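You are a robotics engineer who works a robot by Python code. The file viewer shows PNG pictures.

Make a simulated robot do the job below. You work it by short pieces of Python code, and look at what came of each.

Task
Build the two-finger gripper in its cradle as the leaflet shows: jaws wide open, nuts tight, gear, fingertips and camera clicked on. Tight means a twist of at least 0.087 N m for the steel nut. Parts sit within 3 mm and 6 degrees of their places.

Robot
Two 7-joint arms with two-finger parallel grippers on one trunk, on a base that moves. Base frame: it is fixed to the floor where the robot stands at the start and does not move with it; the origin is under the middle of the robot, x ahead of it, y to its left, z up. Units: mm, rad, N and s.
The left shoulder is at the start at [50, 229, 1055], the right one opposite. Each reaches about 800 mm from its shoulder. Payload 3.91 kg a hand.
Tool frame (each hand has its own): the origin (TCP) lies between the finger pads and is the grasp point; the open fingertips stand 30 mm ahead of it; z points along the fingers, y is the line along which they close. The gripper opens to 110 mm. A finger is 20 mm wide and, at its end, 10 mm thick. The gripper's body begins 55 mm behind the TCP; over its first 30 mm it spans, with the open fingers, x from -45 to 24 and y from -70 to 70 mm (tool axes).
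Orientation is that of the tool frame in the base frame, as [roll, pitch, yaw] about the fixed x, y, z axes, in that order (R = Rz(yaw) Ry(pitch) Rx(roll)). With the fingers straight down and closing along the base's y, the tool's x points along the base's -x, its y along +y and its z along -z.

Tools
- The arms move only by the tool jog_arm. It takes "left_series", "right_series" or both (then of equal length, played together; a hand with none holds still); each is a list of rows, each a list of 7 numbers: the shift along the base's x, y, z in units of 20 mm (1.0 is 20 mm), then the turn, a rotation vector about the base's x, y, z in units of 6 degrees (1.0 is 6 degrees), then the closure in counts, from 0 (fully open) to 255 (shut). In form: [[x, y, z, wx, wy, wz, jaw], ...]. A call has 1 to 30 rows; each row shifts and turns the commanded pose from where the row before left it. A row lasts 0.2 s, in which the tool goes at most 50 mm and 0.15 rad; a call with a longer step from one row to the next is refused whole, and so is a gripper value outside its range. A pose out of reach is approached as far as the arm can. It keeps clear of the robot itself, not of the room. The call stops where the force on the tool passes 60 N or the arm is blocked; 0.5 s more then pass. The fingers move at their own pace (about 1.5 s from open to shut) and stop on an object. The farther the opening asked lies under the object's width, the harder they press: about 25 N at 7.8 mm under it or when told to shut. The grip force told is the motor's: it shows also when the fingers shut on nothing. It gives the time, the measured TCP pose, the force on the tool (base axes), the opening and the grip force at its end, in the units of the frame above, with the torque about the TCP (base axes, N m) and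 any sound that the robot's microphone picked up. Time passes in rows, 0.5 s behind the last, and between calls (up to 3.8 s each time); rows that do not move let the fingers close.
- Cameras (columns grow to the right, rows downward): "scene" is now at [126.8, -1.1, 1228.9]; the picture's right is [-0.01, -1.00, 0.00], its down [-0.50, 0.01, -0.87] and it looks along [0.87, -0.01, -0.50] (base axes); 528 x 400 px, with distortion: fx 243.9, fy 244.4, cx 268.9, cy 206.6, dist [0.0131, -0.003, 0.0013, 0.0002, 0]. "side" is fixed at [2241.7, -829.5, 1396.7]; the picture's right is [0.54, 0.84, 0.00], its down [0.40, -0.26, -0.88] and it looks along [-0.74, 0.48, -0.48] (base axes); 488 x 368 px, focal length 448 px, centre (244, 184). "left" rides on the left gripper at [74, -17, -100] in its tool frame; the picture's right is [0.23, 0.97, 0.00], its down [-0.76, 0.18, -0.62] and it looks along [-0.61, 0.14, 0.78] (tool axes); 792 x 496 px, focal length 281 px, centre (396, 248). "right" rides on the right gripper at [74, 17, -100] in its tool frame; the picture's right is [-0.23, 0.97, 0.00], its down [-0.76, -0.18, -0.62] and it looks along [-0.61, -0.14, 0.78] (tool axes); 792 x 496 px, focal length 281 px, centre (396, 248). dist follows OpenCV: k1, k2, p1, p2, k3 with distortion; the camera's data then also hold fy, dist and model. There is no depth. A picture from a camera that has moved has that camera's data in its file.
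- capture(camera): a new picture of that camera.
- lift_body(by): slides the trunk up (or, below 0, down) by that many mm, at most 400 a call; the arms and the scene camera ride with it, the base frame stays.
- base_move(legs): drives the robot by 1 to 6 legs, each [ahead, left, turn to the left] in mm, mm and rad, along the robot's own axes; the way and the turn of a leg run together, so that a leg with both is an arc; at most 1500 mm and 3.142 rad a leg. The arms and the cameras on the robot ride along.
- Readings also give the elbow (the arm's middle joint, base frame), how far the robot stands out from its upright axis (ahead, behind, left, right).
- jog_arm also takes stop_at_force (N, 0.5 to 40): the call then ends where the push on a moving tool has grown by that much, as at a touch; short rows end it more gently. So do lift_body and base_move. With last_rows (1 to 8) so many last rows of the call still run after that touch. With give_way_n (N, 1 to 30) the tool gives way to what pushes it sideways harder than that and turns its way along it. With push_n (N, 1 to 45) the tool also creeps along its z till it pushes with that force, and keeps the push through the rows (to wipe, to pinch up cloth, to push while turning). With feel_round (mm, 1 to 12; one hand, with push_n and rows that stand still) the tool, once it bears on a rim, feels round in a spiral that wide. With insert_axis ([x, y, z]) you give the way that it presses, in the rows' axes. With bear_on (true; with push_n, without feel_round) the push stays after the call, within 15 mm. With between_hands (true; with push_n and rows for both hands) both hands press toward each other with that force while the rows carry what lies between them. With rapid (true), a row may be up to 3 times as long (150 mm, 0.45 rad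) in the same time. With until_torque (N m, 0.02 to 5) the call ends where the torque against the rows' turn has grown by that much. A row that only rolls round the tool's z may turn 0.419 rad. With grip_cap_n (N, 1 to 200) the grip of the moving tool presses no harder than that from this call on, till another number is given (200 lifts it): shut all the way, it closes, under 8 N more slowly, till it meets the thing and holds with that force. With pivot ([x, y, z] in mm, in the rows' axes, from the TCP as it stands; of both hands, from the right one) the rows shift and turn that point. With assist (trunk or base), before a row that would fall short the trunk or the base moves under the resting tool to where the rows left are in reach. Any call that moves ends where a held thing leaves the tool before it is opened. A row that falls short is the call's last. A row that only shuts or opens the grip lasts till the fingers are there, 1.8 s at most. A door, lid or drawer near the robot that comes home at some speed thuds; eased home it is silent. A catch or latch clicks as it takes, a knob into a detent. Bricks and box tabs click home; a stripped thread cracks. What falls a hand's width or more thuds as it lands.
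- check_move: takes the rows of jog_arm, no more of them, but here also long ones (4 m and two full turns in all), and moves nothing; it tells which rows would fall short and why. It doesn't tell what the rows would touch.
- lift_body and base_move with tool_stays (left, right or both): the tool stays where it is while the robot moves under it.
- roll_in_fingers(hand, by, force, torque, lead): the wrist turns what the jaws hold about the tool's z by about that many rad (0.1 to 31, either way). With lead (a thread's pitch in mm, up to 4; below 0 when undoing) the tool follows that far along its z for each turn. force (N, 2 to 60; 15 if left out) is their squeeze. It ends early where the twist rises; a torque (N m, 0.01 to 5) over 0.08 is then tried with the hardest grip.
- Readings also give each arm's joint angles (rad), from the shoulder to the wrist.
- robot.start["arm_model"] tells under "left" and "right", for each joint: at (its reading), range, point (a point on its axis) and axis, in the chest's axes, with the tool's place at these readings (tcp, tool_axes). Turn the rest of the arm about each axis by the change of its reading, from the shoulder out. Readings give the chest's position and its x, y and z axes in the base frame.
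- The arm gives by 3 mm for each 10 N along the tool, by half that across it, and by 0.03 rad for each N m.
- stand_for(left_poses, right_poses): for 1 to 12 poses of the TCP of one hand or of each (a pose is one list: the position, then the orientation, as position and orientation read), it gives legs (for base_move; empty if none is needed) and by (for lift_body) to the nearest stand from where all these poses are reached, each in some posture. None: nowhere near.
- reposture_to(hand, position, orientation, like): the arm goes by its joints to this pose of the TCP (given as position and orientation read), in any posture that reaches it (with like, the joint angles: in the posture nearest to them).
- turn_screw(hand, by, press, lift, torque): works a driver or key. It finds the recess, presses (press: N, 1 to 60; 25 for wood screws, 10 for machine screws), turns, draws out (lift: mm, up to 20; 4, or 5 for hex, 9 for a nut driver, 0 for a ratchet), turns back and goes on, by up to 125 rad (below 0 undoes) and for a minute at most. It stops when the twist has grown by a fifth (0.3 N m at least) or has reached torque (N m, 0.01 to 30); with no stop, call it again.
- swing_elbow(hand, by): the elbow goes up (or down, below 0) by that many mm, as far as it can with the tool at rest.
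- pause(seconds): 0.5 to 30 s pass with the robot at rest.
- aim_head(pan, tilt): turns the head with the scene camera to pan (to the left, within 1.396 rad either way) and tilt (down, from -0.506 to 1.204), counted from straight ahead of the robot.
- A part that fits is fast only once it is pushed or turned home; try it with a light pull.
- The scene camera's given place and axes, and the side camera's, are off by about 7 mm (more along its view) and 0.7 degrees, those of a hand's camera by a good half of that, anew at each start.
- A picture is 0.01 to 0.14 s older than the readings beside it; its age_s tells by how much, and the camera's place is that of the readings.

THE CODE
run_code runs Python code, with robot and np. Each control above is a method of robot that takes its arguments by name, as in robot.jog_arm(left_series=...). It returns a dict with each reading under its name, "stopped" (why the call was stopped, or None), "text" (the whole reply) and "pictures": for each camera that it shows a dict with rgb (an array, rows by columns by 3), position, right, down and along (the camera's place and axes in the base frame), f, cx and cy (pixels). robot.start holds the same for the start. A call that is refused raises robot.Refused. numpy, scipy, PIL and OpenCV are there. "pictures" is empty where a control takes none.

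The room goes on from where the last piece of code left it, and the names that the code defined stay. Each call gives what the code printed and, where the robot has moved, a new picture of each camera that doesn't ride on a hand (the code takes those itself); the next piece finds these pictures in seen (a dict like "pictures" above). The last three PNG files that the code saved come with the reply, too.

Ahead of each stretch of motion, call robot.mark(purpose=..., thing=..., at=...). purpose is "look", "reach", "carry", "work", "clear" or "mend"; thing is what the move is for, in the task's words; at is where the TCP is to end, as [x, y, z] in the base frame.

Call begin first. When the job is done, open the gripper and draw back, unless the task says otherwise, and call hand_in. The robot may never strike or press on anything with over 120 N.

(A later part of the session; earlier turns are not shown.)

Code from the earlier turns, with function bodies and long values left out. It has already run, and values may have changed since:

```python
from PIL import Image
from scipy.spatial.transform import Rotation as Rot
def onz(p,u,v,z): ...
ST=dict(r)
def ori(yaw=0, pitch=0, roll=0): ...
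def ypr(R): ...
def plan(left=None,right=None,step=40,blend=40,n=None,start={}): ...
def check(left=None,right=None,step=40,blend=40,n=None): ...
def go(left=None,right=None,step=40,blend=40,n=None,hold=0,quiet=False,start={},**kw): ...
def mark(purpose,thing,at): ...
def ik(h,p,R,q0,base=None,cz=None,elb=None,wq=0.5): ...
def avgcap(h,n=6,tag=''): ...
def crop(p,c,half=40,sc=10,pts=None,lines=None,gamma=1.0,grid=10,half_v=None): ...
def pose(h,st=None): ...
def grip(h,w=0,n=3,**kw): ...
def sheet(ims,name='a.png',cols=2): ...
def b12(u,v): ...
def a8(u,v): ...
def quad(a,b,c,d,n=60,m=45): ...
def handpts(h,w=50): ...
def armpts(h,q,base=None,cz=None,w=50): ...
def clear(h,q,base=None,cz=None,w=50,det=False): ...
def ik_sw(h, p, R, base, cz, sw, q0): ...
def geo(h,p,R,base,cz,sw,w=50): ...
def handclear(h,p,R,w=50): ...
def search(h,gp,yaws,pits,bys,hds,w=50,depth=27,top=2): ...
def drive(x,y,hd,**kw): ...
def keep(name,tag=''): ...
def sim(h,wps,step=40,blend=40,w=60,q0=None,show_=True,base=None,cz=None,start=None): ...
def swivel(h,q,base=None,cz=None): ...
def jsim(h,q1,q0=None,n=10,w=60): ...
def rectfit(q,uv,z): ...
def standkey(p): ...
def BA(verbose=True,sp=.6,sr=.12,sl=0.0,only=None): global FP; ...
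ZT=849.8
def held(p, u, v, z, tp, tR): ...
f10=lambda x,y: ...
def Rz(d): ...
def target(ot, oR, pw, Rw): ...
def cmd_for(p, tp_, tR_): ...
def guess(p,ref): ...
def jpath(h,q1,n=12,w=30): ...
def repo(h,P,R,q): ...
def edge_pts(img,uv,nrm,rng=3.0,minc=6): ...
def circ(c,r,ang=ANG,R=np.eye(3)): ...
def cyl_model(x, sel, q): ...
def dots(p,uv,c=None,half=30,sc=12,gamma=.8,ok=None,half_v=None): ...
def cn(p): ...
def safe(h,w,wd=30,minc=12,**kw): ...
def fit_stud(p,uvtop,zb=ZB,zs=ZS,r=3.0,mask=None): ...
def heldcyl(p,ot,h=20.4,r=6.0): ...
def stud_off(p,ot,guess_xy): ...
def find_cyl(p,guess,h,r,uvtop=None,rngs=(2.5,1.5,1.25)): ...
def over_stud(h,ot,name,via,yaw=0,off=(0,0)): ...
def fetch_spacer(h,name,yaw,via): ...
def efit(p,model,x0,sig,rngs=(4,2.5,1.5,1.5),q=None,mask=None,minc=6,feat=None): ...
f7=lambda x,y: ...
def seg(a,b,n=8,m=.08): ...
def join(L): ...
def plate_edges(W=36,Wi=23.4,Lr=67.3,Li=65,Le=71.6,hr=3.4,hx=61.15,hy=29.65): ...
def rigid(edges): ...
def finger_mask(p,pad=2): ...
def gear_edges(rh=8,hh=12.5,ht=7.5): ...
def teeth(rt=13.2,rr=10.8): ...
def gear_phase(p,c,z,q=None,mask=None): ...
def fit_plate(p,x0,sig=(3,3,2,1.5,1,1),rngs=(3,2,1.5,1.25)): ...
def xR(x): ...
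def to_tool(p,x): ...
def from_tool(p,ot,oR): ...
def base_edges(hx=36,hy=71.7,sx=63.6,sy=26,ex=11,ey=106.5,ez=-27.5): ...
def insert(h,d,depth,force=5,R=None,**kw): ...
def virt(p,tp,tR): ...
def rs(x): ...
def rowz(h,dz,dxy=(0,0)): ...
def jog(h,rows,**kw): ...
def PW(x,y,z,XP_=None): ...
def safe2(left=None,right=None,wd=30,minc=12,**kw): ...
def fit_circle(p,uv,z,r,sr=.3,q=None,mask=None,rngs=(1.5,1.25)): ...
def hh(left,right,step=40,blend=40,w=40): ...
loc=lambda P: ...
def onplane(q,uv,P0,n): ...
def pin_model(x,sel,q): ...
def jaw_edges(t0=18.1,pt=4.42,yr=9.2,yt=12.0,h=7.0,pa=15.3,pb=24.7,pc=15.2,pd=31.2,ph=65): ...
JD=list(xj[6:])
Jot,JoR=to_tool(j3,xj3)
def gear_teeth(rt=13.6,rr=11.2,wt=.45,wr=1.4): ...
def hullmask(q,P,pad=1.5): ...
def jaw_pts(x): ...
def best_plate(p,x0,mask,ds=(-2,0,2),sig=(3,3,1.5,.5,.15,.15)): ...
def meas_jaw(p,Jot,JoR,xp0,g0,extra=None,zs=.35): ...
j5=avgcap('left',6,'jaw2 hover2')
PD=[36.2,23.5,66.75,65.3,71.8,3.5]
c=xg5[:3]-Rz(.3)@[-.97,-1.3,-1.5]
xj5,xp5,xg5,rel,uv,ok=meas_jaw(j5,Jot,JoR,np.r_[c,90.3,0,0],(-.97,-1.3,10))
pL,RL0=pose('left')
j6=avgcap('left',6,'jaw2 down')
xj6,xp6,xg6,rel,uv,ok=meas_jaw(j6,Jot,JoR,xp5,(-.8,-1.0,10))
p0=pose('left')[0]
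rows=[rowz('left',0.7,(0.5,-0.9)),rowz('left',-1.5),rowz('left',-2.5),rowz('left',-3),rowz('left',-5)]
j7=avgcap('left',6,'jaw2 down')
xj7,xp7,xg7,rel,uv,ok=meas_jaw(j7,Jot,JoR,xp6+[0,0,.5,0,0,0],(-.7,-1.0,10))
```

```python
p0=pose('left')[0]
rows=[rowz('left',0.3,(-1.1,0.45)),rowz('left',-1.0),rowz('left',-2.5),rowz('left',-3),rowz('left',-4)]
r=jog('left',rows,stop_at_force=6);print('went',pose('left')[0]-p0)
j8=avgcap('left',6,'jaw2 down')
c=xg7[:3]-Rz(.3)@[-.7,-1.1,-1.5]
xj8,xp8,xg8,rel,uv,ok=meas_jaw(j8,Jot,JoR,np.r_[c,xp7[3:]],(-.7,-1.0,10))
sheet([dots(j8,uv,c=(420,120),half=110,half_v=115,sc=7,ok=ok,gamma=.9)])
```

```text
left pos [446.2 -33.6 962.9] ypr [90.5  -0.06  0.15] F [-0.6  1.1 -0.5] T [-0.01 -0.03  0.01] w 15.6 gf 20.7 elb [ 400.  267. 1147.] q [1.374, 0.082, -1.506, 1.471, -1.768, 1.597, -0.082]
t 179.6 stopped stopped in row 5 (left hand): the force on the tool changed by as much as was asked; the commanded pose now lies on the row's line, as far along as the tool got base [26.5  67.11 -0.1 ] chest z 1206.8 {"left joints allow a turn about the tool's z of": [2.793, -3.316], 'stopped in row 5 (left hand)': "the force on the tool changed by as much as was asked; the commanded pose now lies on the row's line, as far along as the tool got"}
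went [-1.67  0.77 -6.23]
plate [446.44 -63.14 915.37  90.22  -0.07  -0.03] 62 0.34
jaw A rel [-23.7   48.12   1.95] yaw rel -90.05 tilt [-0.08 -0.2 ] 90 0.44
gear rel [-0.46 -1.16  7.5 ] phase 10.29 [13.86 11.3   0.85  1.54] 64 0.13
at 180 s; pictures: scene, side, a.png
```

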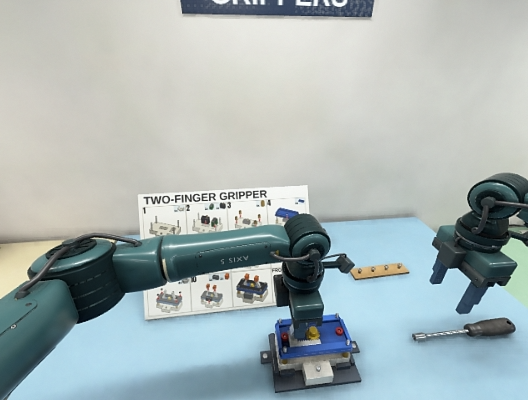

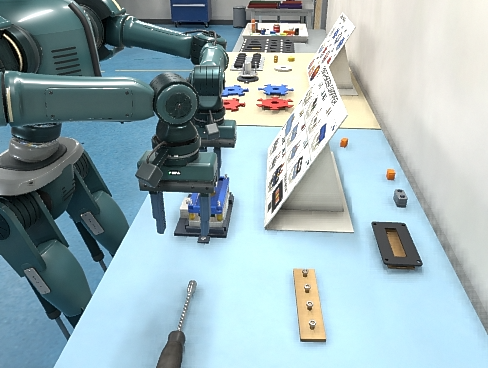

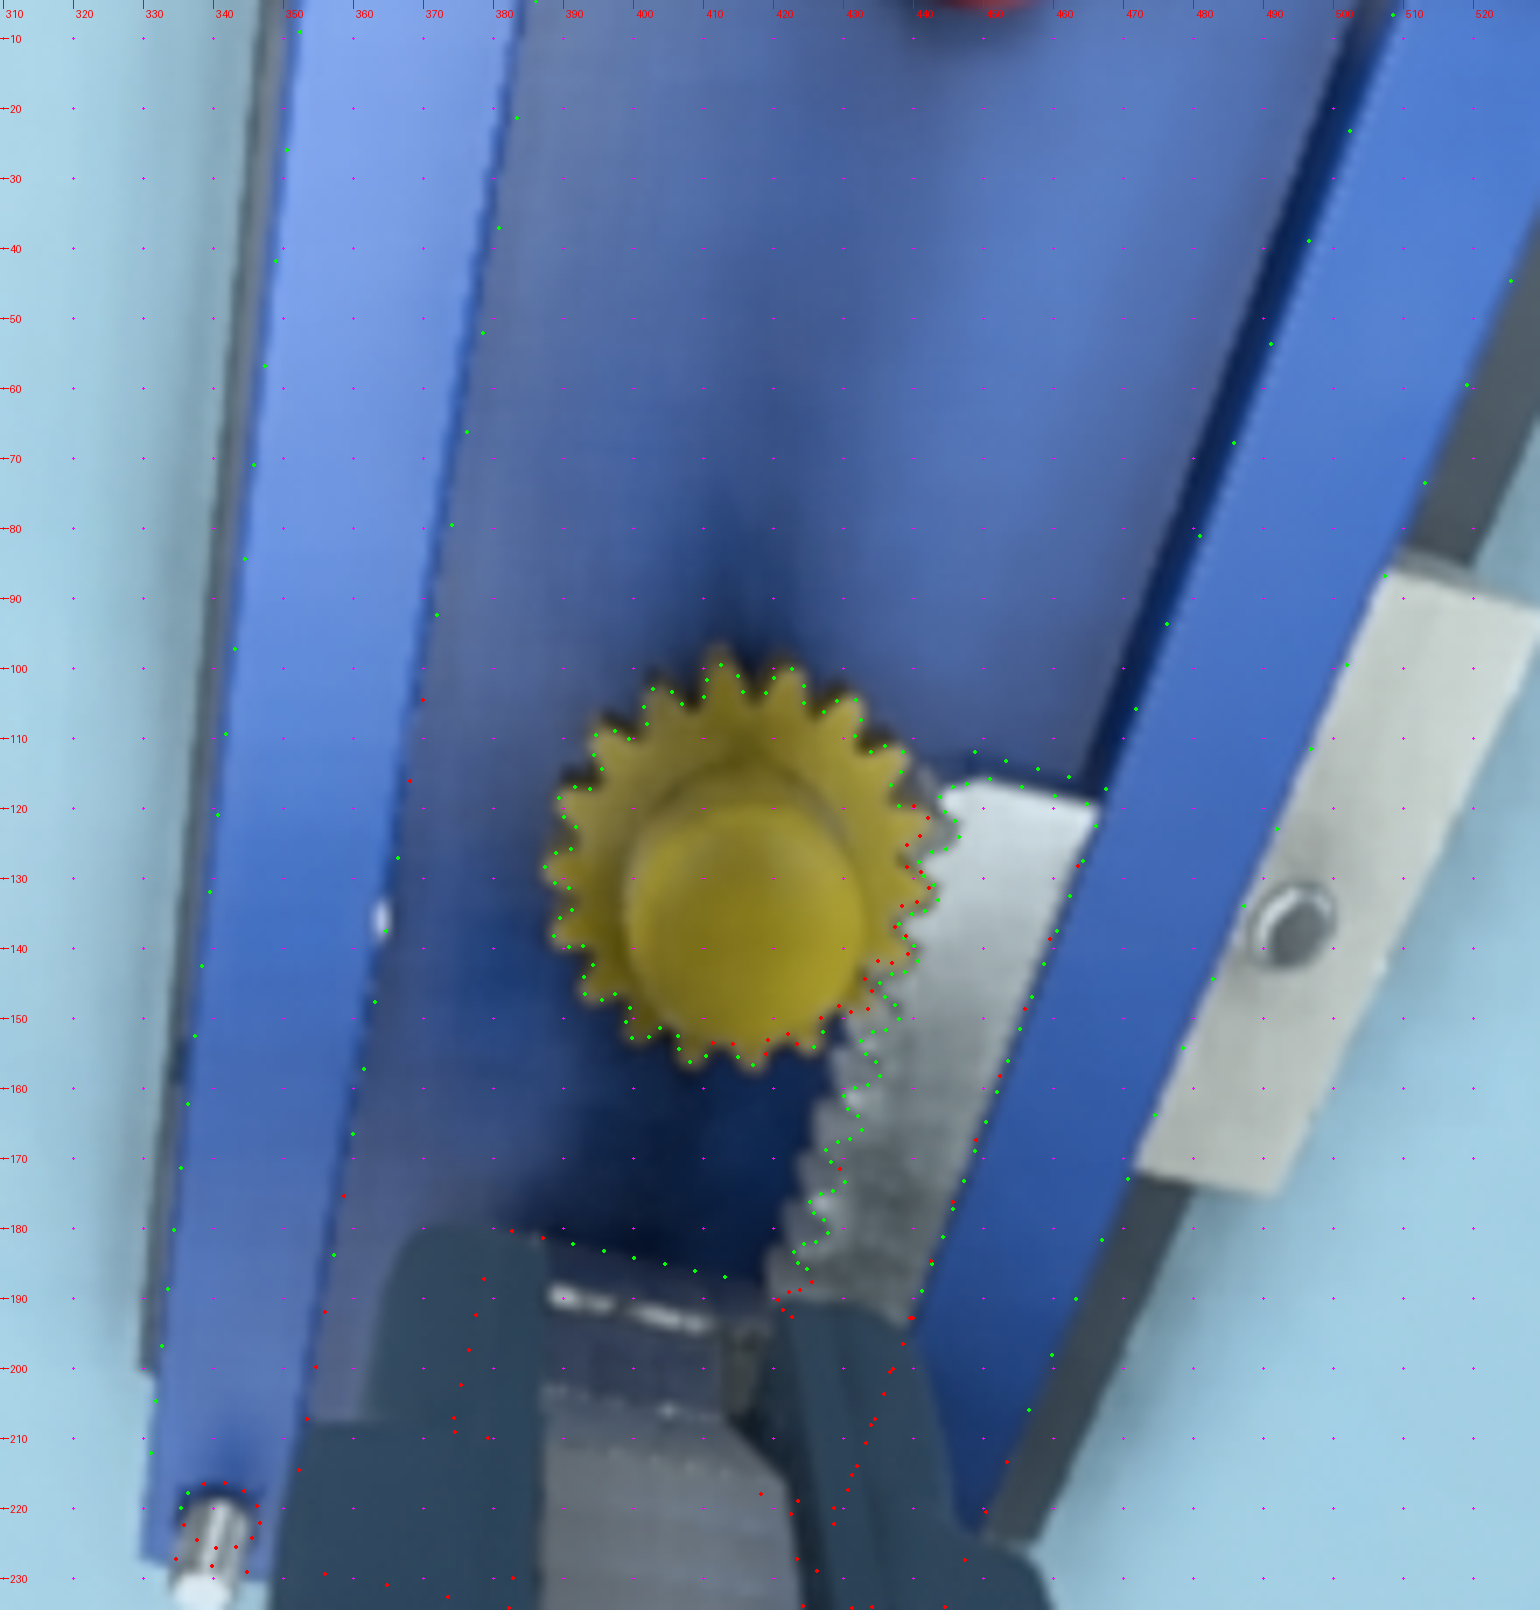

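```python
pL,RL0=pose('left');J1=np.array([345,411,972.]);RJ1=ori(135.7)
wl=[(pL+[0,0,56],RL0,30),((400,120,1015),ori(105),36),((J1[0]+5,J1[1]-35,1000),ori(132),44),(J1,RJ1,44)]
q=sim('left',wl,step=40,blend=30)
check(left=wl,blend=30)
```

```text
0 [446. -33. 972.] [ 1.39  0.08 -1.5   1.49 -1.76  1.62 -0.07] 0.0 [112.0, 214.0, 411.0] [ 404.  265. 1152.]
1 [446. -33. 990.] [ 1.42  0.08 -1.47  1.49 -1.73  1.64 -0.06] 0.0 [121.0, 223.0, 411.0] [ 405.  265. 1161.]
2 [ 444.  -26. 1011.] [ 1.45  0.1  -1.44  1.53 -1.7   1.68 -0.04] 0.0 [133.0, 235.0, 413.0] [ 407.  271. 1171.]
3 [ 435.    3. 1018.] [ 1.45  0.19 -1.43  1.65 -1.68  1.7   0.04] 0.0 [143.0, 238.0, 420.0] [ 407.  300. 1172.]
4 [ 425.   39. 1017.] [ 1.43  0.31 -1.42  1.8  -1.67  1.71  0.12] 0.0 [152.0, 241.0, 430.0] [ 404.  336. 1168.]
5 [ 414.   74. 1016.] [ 1.42  0.43 -1.41  1.92 -1.67  1.71  0.19] 0.0 [160.0, 251.0, 439.0] [ 396.  372. 1166.]
6 [ 403.  110. 1015.] [ 1.41  0.55 -1.4   2.04 -1.66  1.71  0.25] 0.0 [169.0, 265.0, 449.0] [ 383.  407. 1165.]
7 [ 395.  146. 1013.] [ 1.39  0.68 -1.39  2.14 -1.65  1.71  0.28] 0.0 [175.0, 276.0, 456.0] [ 366.  443. 1165.]
8 [ 388.  183. 1011.] [ 1.37  0.81 -1.37  2.22 -1.65  1.69  0.29] 0.0 [181.0, 281.0, 463.0] [ 343.  478. 1166.]
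9 [ 381.  219. 1009.] [ 1.36  0.95 -1.36  2.28 -1.64  1.68  0.29] 0.0 [186.0, 285.0, 470.0] [ 314.  511. 1169.]
10 [ 373.  256. 1007.] [ 1.34  1.1  -1.35  2.33 -1.64  1.65  0.26] 0.0 [192.0, 290.0, 478.0] [ 280.  541. 1175.]
11 [ 366.  292. 1005.] [ 1.32  1.25 -1.35  2.37 -1.63  1.62  0.21] 0.0 [197.0, 294.0, 483.0] [ 241.  565. 1183.]
12 [ 359.  329. 1003.] [ 1.31  1.4  -1.35  2.38 -1.63  1.58  0.15] 0.0 [208.0, 300.0, 486.0] [ 199.  584. 1192.]
13 [ 352.  365. 1000.] [ 1.3   1.54 -1.36  2.38 -1.62  1.53  0.08] 0.0 [223.0, 308.0, 489.0] [ 159.  595. 1203.]
14 [348. 389. 989.] [ 1.27  1.62 -1.39  2.36 -1.65  1.48  0.03] 0.0 [228.0, 311.0, 491.0] [ 134.  599. 1209.]
15 [346. 404. 978.] [ 1.25  1.66 -1.42  2.34 -1.67  1.43  0.  ] 0.0 [226.0, 311.0, 492.0] [ 122.  600. 1212.]
16 [345. 411. 972.] [ 1.24  1.68 -1.43  2.33 -1.68  1.4  -0.01] 0.0 [225.0, 311.0, 492.0] [ 117.  600. 1214.]
17 rows: every row is in reach
at 180 s; pictures: scene, side
```

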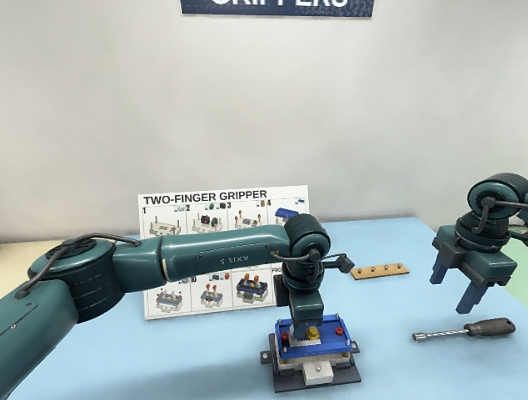

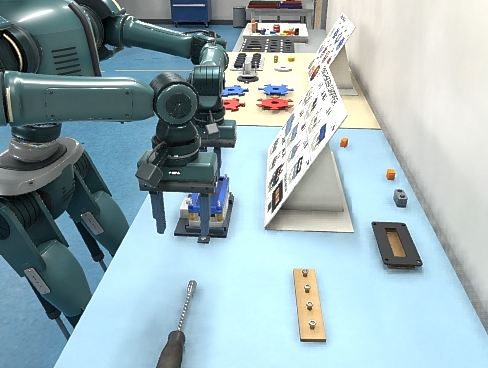

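```python
mark('clear','jaw',pL+[0,0,60])
grip('left',28,1)
j9=avgcap('left',3,'jaw2 released')
pL,RL0=pose('left')
wl=[(pL+[0,0,62],RL0,30),((410,110,1018),ori(103),36),((J1[0]+5,J1[1]-35,1000),ori(132),44),(J1,RJ1,44)]
mark('reach','jaw',J1-[0,0,67])
r=go(left=wl,blend=30)
k1=avgcap('left',6,'jaw1a');sheet([Image.fromarray(j9['rgb']),Image.fromarray(k1['rgb']),crop(j9,(420,160),66,6),crop(k1,(396,185),44,9)])
```

```text
left pos [446.2 -33.5 962.8] ypr [90.5  -0.06  0.15] F [-0.1  0.3  0.2] T [ 0.01 -0.02  0.02] w 27.7 gf 0.0 elb [ 400.  267. 1147.] q [1.374, 0.082, -1.506, 1.471, -1.768, 1.597, -0.08]
t 180.1 stopped None base [26.5  67.11 -0.1 ] chest z 1206.8 {'left_mean force': [-0.09, 0.09, 0.01], 'right_mean force': [0.0, 0.36, -0.17], "left joints allow a turn about the tool's z of": [2.793, -3.316]}
left pos [346.6 410.6 973.3] ypr [135.42  -0.     0.21] F [-0.2  0.2  0.3] T [ 0.04 -0.03  0.02] w 43.0 gf 0.1 elb [ 119.  600. 1214.] q [1.168, 1.672, -1.365, 2.316, -1.672, 1.4, -0.023]
t 184.0 stopped None base [26.5  67.11 -0.1 ] chest z 1206.8 {"left joints allow a turn about the tool's z of": [2.967, -2.967]}
at 184 s; pictures: scene, side, a.png
```

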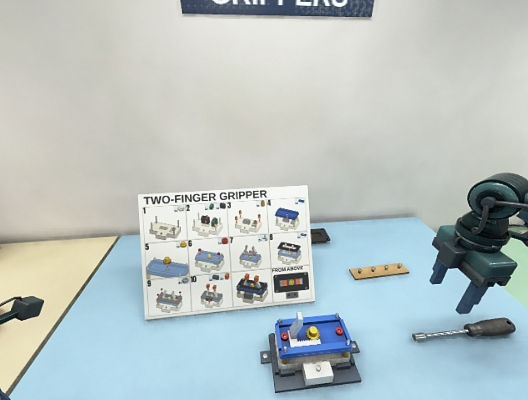

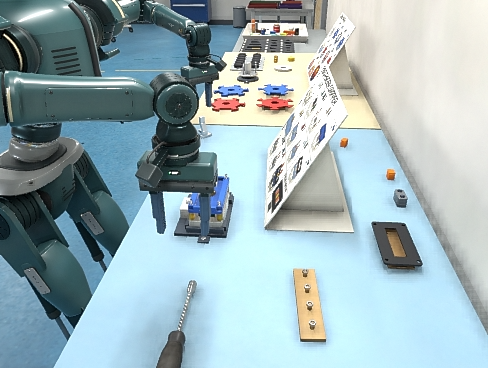

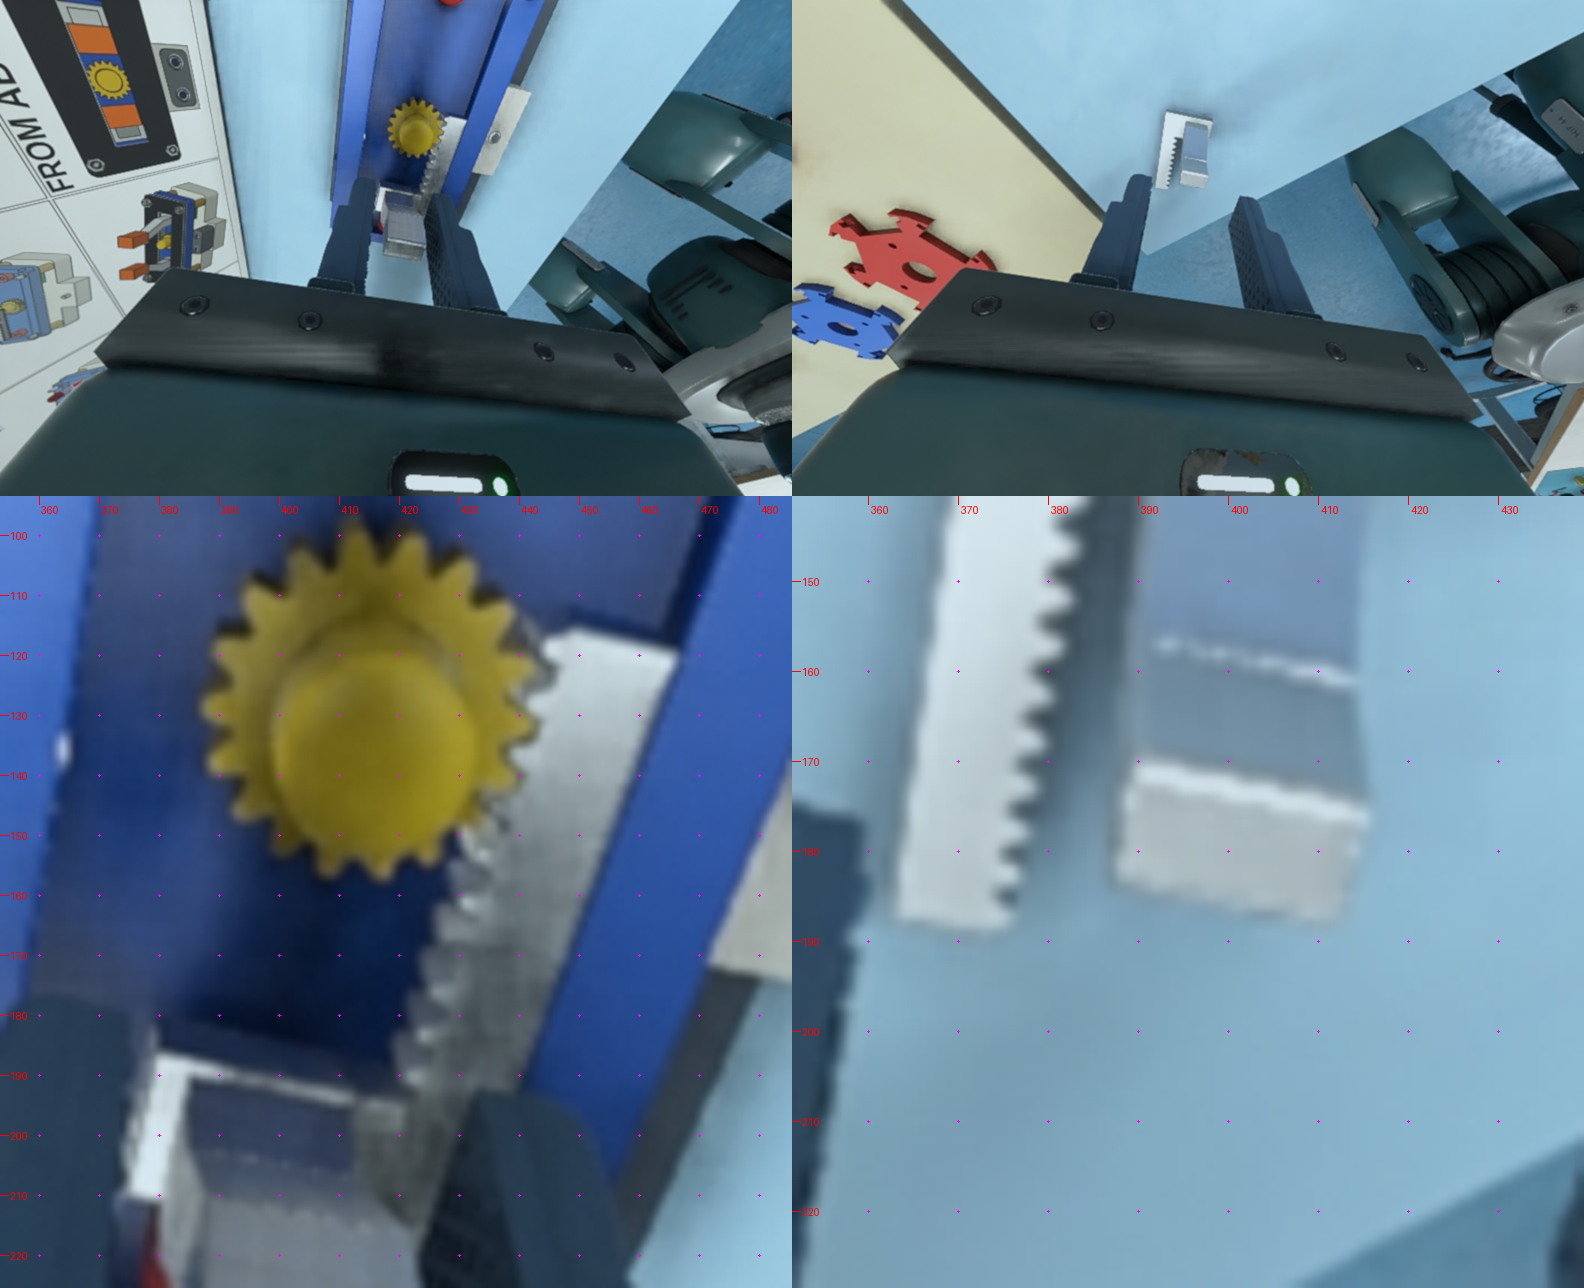

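```python
def jaw_back(t0,pt,yr,yt,h,pa,pb,pc,pd,ph):
    L=[seg((0,0,h),(60,0,h),24,.02),seg((60,0.5,h),(60,9,h),4),seg((0,0,0),(0,35,0),12),seg((0,0,h),(0,35,h),12),seg((0,35,h),(12,35,h),5),seg((16,12,h),(16,15,h),1,.5)]
    for k in range(10):
        c=t0+pt*k
        L+=[seg((c-1.55,yr,h),(c-.55,yt,h),2,.3),seg((c+1.55,yr,h),(c+.55,yt,h),2,.3),seg((c-.4,yt,h),(c+.4,yt,h),1,.5)]
        if k<9: L+=[seg((c+pt/2-.4,yr,h),(c+pt/2+.4,yr,h),1,.5)]
    L+=[seg((pa,pc,ph),(pa,pd,ph),6),seg((pb,pc,ph),(pb,pd,ph),6),seg((pa,pd,ph),(pb,pd,ph),3),seg((pa,pd,47),(pa,pd,ph-1),4)]
    return join(L)
jb=rigid(lambda:jaw_back(*JD));q=cn(k1)
B_=onz(q,362.8,187.7,ZT+7);A_=onz(q,374,111.5,ZT+7);e1=(B_-A_);print(A_,np.linalg.norm(e1));e1/=np.linalg.norm(e1);A_=B_-60*e1
xk,inf=efit(k1,jb,[A_[0],A_[1],ZT,np.degrees(np.arctan2(e1[1],e1[0])),0,0],[2,2,.7,1.5,.1,.1],q=q,rngs=(3,2,1.5,1.25),mask=finger_mask(k1),minc=4);print(xk.round(2),inf['n'],inf['mad'])
sheet([dots(k1,inf['uv'],c=(393,150),half=40,half_v=48,sc=12,ok=inf['ok'],gamma=1.2)])
```

```text
[374.15 413.43 856.8 ] 60.6938353006644
[374.56 413.9  850.15 137.    -0.12  -0.06] 124 0.22
at 184 s; pictures: a.png
```

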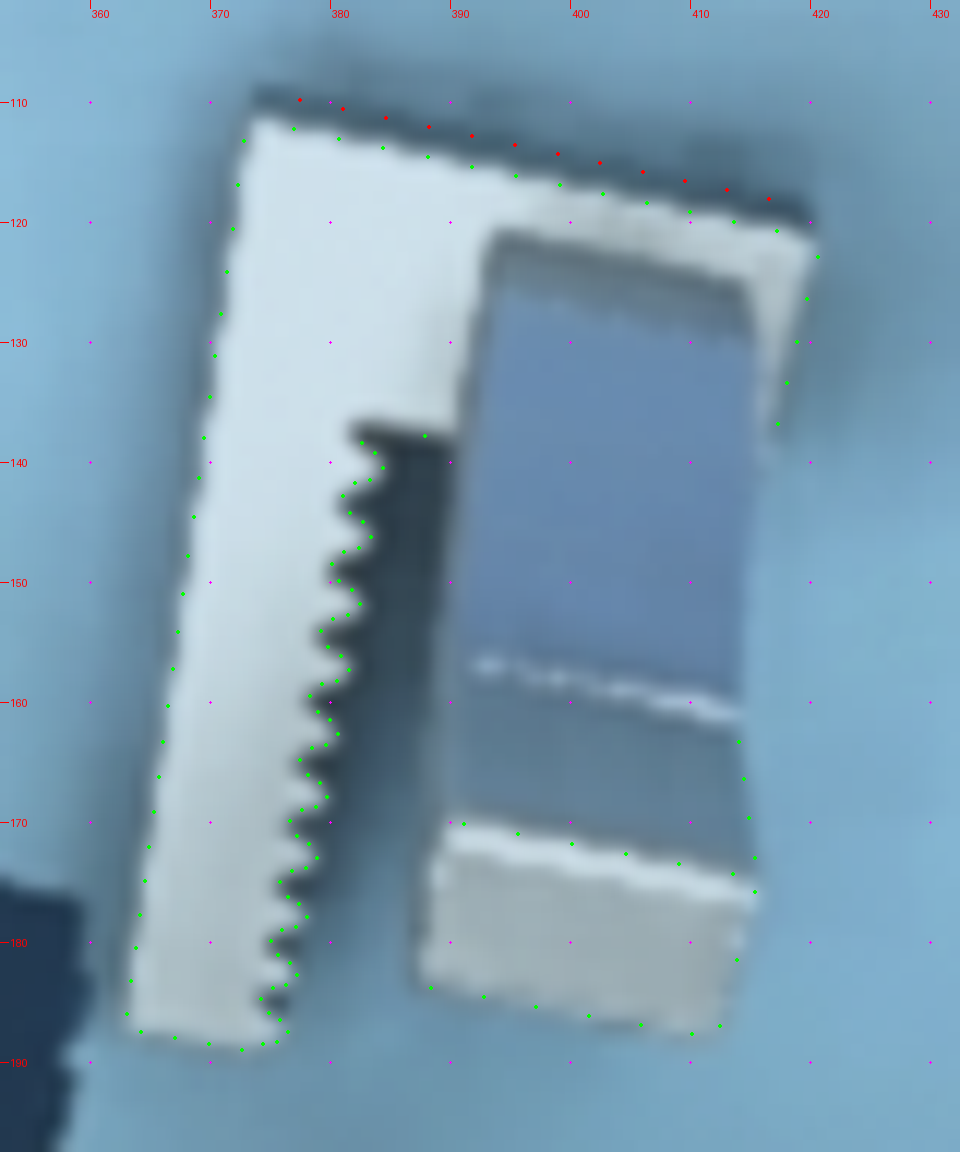

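```python
GJ=xk[:3]+Rz(xk[3])@[18,23.1,55];RJ1=ori(xk[3]);print(GJ)
mark('reach','jaw',GJ)
r=go(left=[(GJ+[0,0,38],RJ1,36),(GJ,RJ1,32)],step=30,blend=20)
k2=avgcap('left',6,'jaw1b')
xk2,inf=efit(k2,jb,xk,[2,2,1,1,.1,.1],q=cn(k2),rngs=(4,3,2,1.5,1.25),mask=finger_mask(k2),minc=4);print(xk2.round(2),inf['n'],inf['mad'])
ot,oR=to_tool(k2,xk2);pc=ot+oR@[20,23.1,55];print('post in tool',pc,Rot.from_matrix(oR@np.diag([-1,1,-1])).as_rotvec(degrees=True))
ims=[dots(k2,inf['uv'],c=(398,195),half=50,half_v=70,sc=9,ok=inf['ok'],gamma=1.1)]
if abs(pc[1])<1.3 and inf['mad']<.35:
    grip('left',0,3)
    k3=avgcap('left',6,'jaw1 held')
    xk3,inf=efit(k3,jb,xk2,[2,2,.1,1,.1,.1],q=cn(k3),rngs=(3,2,1.5,1.25),mask=finger_mask(k3),minc=4);print(xk3.round(2),inf['n'],inf['mad'])
    Kot,KoR=to_tool(k3,xk3);print(Kot,Rot.from_matrix(KoR@np.diag([-1,1,-1])).as_rotvec(degrees=True))
    ims.append(dots(k3,inf['uv'],c=(398,195),half=50,half_v=70,sc=9,ok=inf['ok'],gamma=1.1))
sheet(ims)
```

```text
[345.65 409.28 905.15]
left pos [347.  407.1 902.5] ypr [137.54   0.34  -0.26] F [-0.1  0.7  0.6] T [ 0.01 -0.01  0.02] w 31.9 gf 0.0 elb [ 140.  595. 1203.] q [1.026, 1.588, -1.478, 2.251, -1.864, 1.223, 0.077]
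t 185.3 stopped None base [26.5  67.11 -0.1 ] chest z 1206.8 {"left joints allow a turn about the tool's z of": [2.967, -2.793]}
[373.58 413.64 849.08 137.15  -0.18  -0.09] 99 0.33
post in tool [-1.67 -1.26 -2.71] [-0.09  0.15  0.26]
left pos [345.5 404.7 903.5] ypr [137.49  -0.    -0.38] F [-0.5 -0.9 -0.4] T [-0.01  0.03 -0.01] w 15.7 gf 20.4 elb [ 141.  598. 1203.] q [1.026, 1.593, -1.478, 2.258, -1.869, 1.218, 0.08]
t 186.6 stopped None base [26.5  67.11 -0.1 ] chest z 1206.8 {'left_mean force': [-0.13, 0.1, 0.1], 'right_mean force': [0.06, -0.04, 0.04], "left joints allow a turn about the tool's z of": [2.967, -2.793]}
[372.11 412.47 849.09 137.79  -0.11  -0.09] 46 0.29
[ 18.07 -23.18  52.95] [-0.32 -0.22 -0.4 ]
at 187 s; pictures: scene, side, a.png
```

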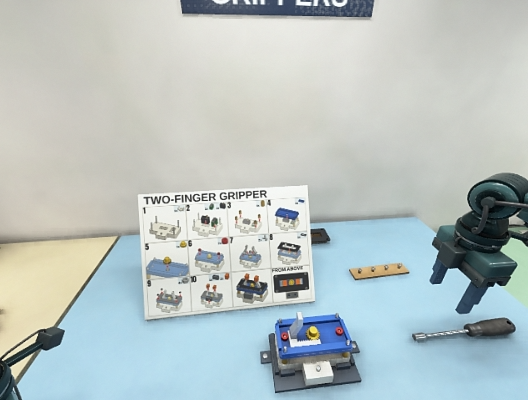

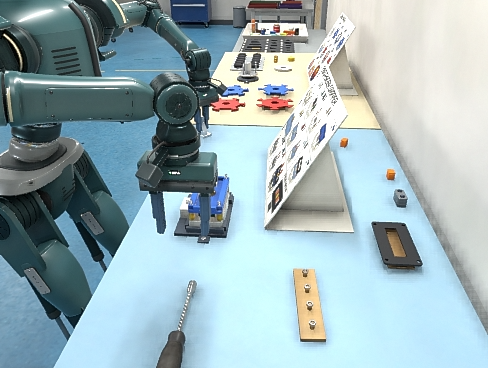

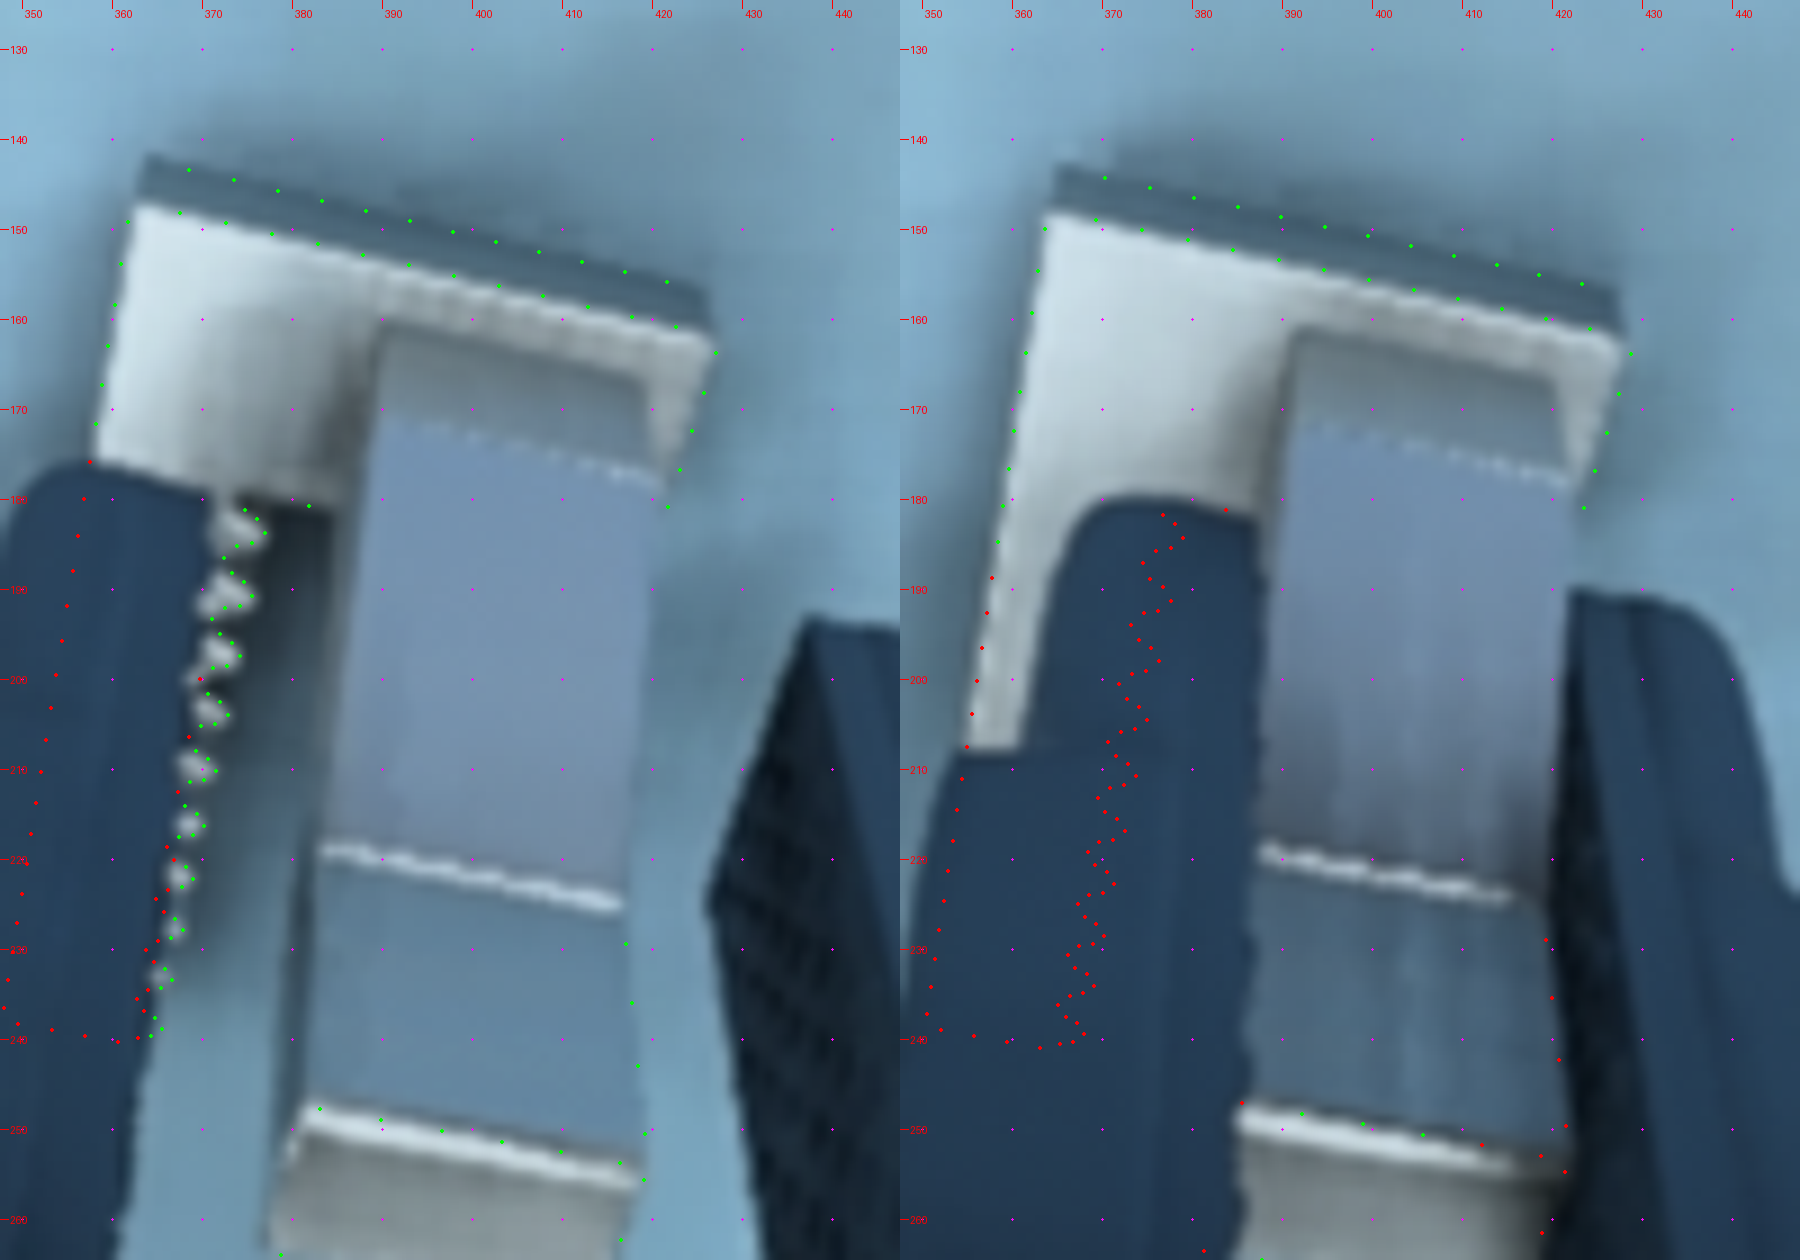

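```python
XP=np.array([446.2,-64.0,916.3,90.3,0,0])
TJ,RJ=target(Kot,KoR,PW(23.3,-46.1,924),Rz(90.3));print(TJ,ypr(RJ))
pL,RL0=pose('left')
wl=[(pL+[0,0,30],RL0,0),((390,200,1010),ori(118),0),((440,10,1048),ori(96),0),((TJ[0],TJ[1],1045),RJ,0),(TJ,RJ,0)]
pl,n=plan(wl,None,35,25)
q=np.array(ST['left_joint angles'])
for p,R in pl['left'][1]:
    q,e=ik('left',p,R,q);print([(p+R@(Kot+KoR@np.array(c))).round(0) for c in((0,0,0),(60,0,0),(0,35,0))],q.round(2))
if safe('left',wl,step=35,blend=25):
    mark('carry','jaw',TJ-[0,0,16])
    r=go(left=wl,step=35,blend=25)
    k4=avgcap('left',6,'jaw1 hover');sheet([Image.fromarray(k4['rgb']),crop(k4,(400,150),90,6)])
```

```text
[446.3  -91.67 976.75] [89.9  -0.22 -0.32]
[array([372., 412., 858.]), array([328., 453., 858.]), array([349., 387., 858.])] [ 1.03  1.62 -1.47  2.29 -1.86  1.23  0.08]
[array([373., 410., 874.]), array([328., 451., 874.]), array([349., 385., 874.])] [ 1.06  1.63 -1.44  2.31 -1.82  1.27  0.07]
[array([377., 391., 887.]), array([334., 433., 887.]), array([353., 366., 887.])] [ 1.09  1.58 -1.41  2.33 -1.8   1.34  0.1 ]
[array([384., 358., 899.]), array([343., 402., 899.]), array([359., 334., 899.])] [ 1.13  1.48 -1.38  2.35 -1.78  1.42  0.16]
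[array([392., 324., 911.]), array([353., 370., 911.]), array([365., 302., 911.])] [ 1.17  1.36 -1.36  2.36 -1.76  1.5   0.22]
[array([399., 291., 923.]), array([363., 339., 923.]), array([371., 270., 923.])] [ 1.21  1.23 -1.35  2.35 -1.74  1.57  0.27]
[array([406., 257., 935.]), array([372., 307., 935.]), array([377., 238., 935.])] [ 1.26  1.1  -1.34  2.32 -1.71  1.63  0.31]
[array([413., 224., 947.]), array([382., 275., 947.]), array([383., 206., 947.])] [ 1.3   0.98 -1.33  2.28 -1.68  1.68  0.34]
[array([420., 190., 957.]), array([392., 243., 958.]), array([389., 174., 957.])] [ 1.33  0.85 -1.33  2.22 -1.66  1.71  0.35]
[array([428., 155., 965.]), array([404., 210., 965.]), array([396., 141., 965.])] [ 1.36  0.73 -1.34  2.14 -1.65  1.73  0.34]
[array([436., 120., 971.]), array([416., 177., 971.]), array([404., 108., 971.])] [ 1.39  0.61 -1.35  2.06 -1.65  1.75  0.3 ]
[array([445.,  85., 978.]), array([428., 143., 978.]), array([411.,  76., 978.])] [ 1.41  0.49 -1.35  1.96 -1.65  1.76  0.25]
[array([452.,  51., 984.]), array([439., 109., 985.]), array([418.,  43., 985.])] [ 1.44  0.38 -1.36  1.85 -1.64  1.76  0.19]
[array([460.,  16., 991.]), array([451.,  75., 991.]), array([426.,  10., 991.])] [ 1.46  0.27 -1.36  1.73 -1.65  1.76  0.12]
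[array([465., -19., 994.]), array([459.,  40., 995.]), array([431., -23., 995.])] [ 1.48  0.16 -1.37  1.61 -1.65  1.76  0.05]
[array([467., -55., 994.]), array([464.,   5., 994.]), array([432., -57., 994.])] [ 1.49  0.05 -1.38  1.49 -1.67  1.74  0.  ]
[array([469., -90., 992.]), array([467., -30., 992.]), array([434., -91., 992.])] [ 1.5  -0.06 -1.4   1.35 -1.68  1.73 -0.06]
[array([ 470., -109.,  975.]), array([469., -49., 975.]), array([ 435., -109.,  975.])] [ 1.48 -0.12 -1.42  1.27 -1.71  1.69 -0.1 ]
[array([ 470., -110.,  950.]), array([469., -50., 950.]), array([ 435., -110.,  950.])] [ 1.44 -0.12 -1.46  1.27 -1.74  1.65 -0.1 ]
[array([ 470., -110.,  933.]), array([469., -50., 933.]), array([ 435., -110.,  933.])] [ 1.42 -0.12 -1.48  1.26 -1.76  1.62 -0.11]
[array([ 470., -110.,  924.]), array([469., -50., 924.]), array([ 435., -110.,  924.])] [ 1.4  -0.12 -1.49  1.26 -1.77  1.61 -0.11]
21 rows: every row is in reach
min clearance 128 at 20 q [ 1.4  -0.12 -1.49  1.26 -1.77  1.61 -0.11]
left pos [450.5 -91.4 979.7] ypr [90.1  -0.17 -0.15] F [-0.3  0.2 -1.3] T [ 0.01  0.01 -0.02] w 15.7 gf 20.3 elb [ 393.  207. 1166.] q [1.433, -0.112, -1.511, 1.241, -1.728, 1.595, -0.12]
t 191.3 stopped None base [26.5  67.11 -0.1 ] chest z 1205.9 {"left joints allow a turn about the tool's z of": [2.793, -3.142]}
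at 191 s; pictures: scene, side, a.png
```

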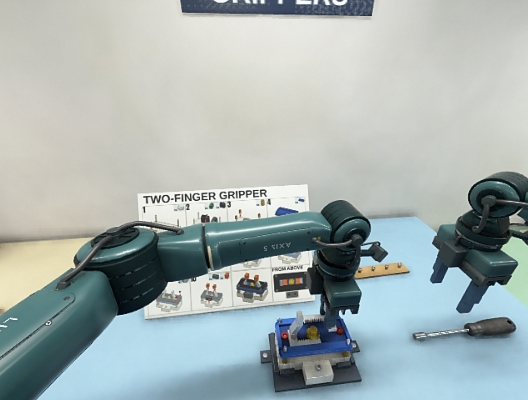

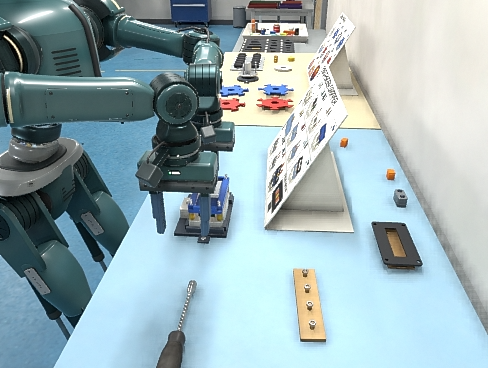

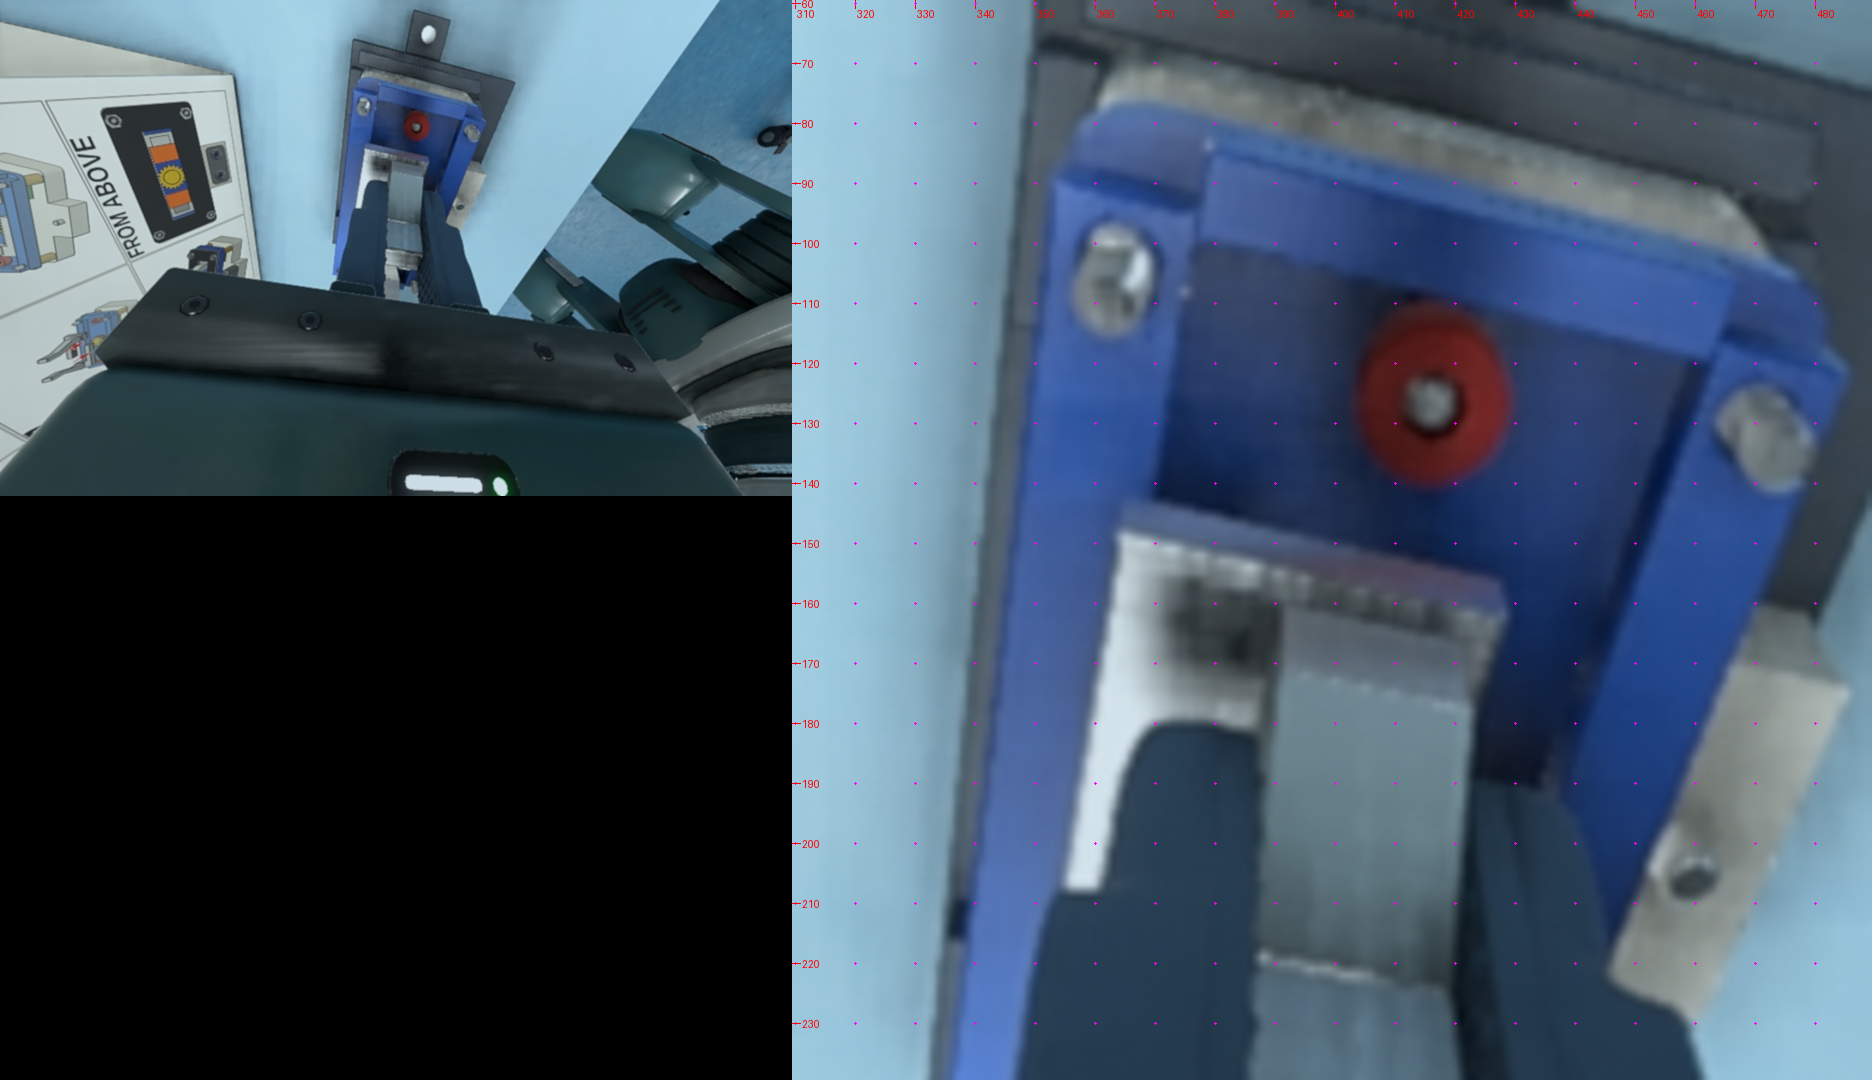

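```python
def meas_back(p,Kot,KoR,uvpin,zs=.6):
    q=cn(p);fm=finger_mask(p);x0=from_tool(p,Kot,KoR)
    fm2=lambda U:fm(U)|((U[:,0]<360)&(U[:,1]<205))
    xj,i1=efit(p,jb,x0,[1,1,.1,.6,.1,.1],q=q,rngs=(1.5,1.25),mask=fm2,minc=4)
    hm=hullmask(q,np.array([(a,b,c) for a in(0,60) for b in(0,35) for c in(0,7)])@xR(xj).T+xj[:3]);m=lambda U:fm(U)&hm(U)
    c=onz(q,*uvpin,915.3)+Rz(.3)@[0,56,1]
    xp,i2=efit(p,rigid(lambda:plate_edges(*PD)),np.r_[c,90.3,0,0],[1,1,zs,.5,.1,.1],q=q,rngs=(2.5,1.5,1.25),mask=m,minc=4)
    rel=lambda P:Rz(90-xp[3])@(np.array(P[:3])-[xp[0],xp[1],xp[2]-8])
    print('plate',xp.round(2),i2['n'],i2['mad'],'pin rel',rel(onz(q,*uvpin,xp[2]-1)).round(2));print('jaw A rel',rel(xj).round(2),'yaw rel',round(xj[3]-xp[3],2),'tilt',xj[4:6].round(2),i1['n'],i1['mad'])
    return xj,xp,rel,np.vstack([i1['uv'],i2['uv']]),np.r_[i1['ok'],i2['ok']]
xk4,xp4,rel,uv,ok=meas_back(k4,Kot,KoR,(415.8,127))
sheet([dots(k4,uv,c=(410,165),half=85,half_v=90,sc=9,ok=ok,gamma=.9)])
```

```text
plate [445.4  -64.75 915.95  90.68  -0.03   0.  ] 88 0.51 pin rel [ -0.01 -55.95   7.  ]
jaw A rel [ 25.35 -44.97  17.43] yaw rel -0.55 tilt [-0.06  0.17] 46 0.35
at 191 s; pictures: a.png
```

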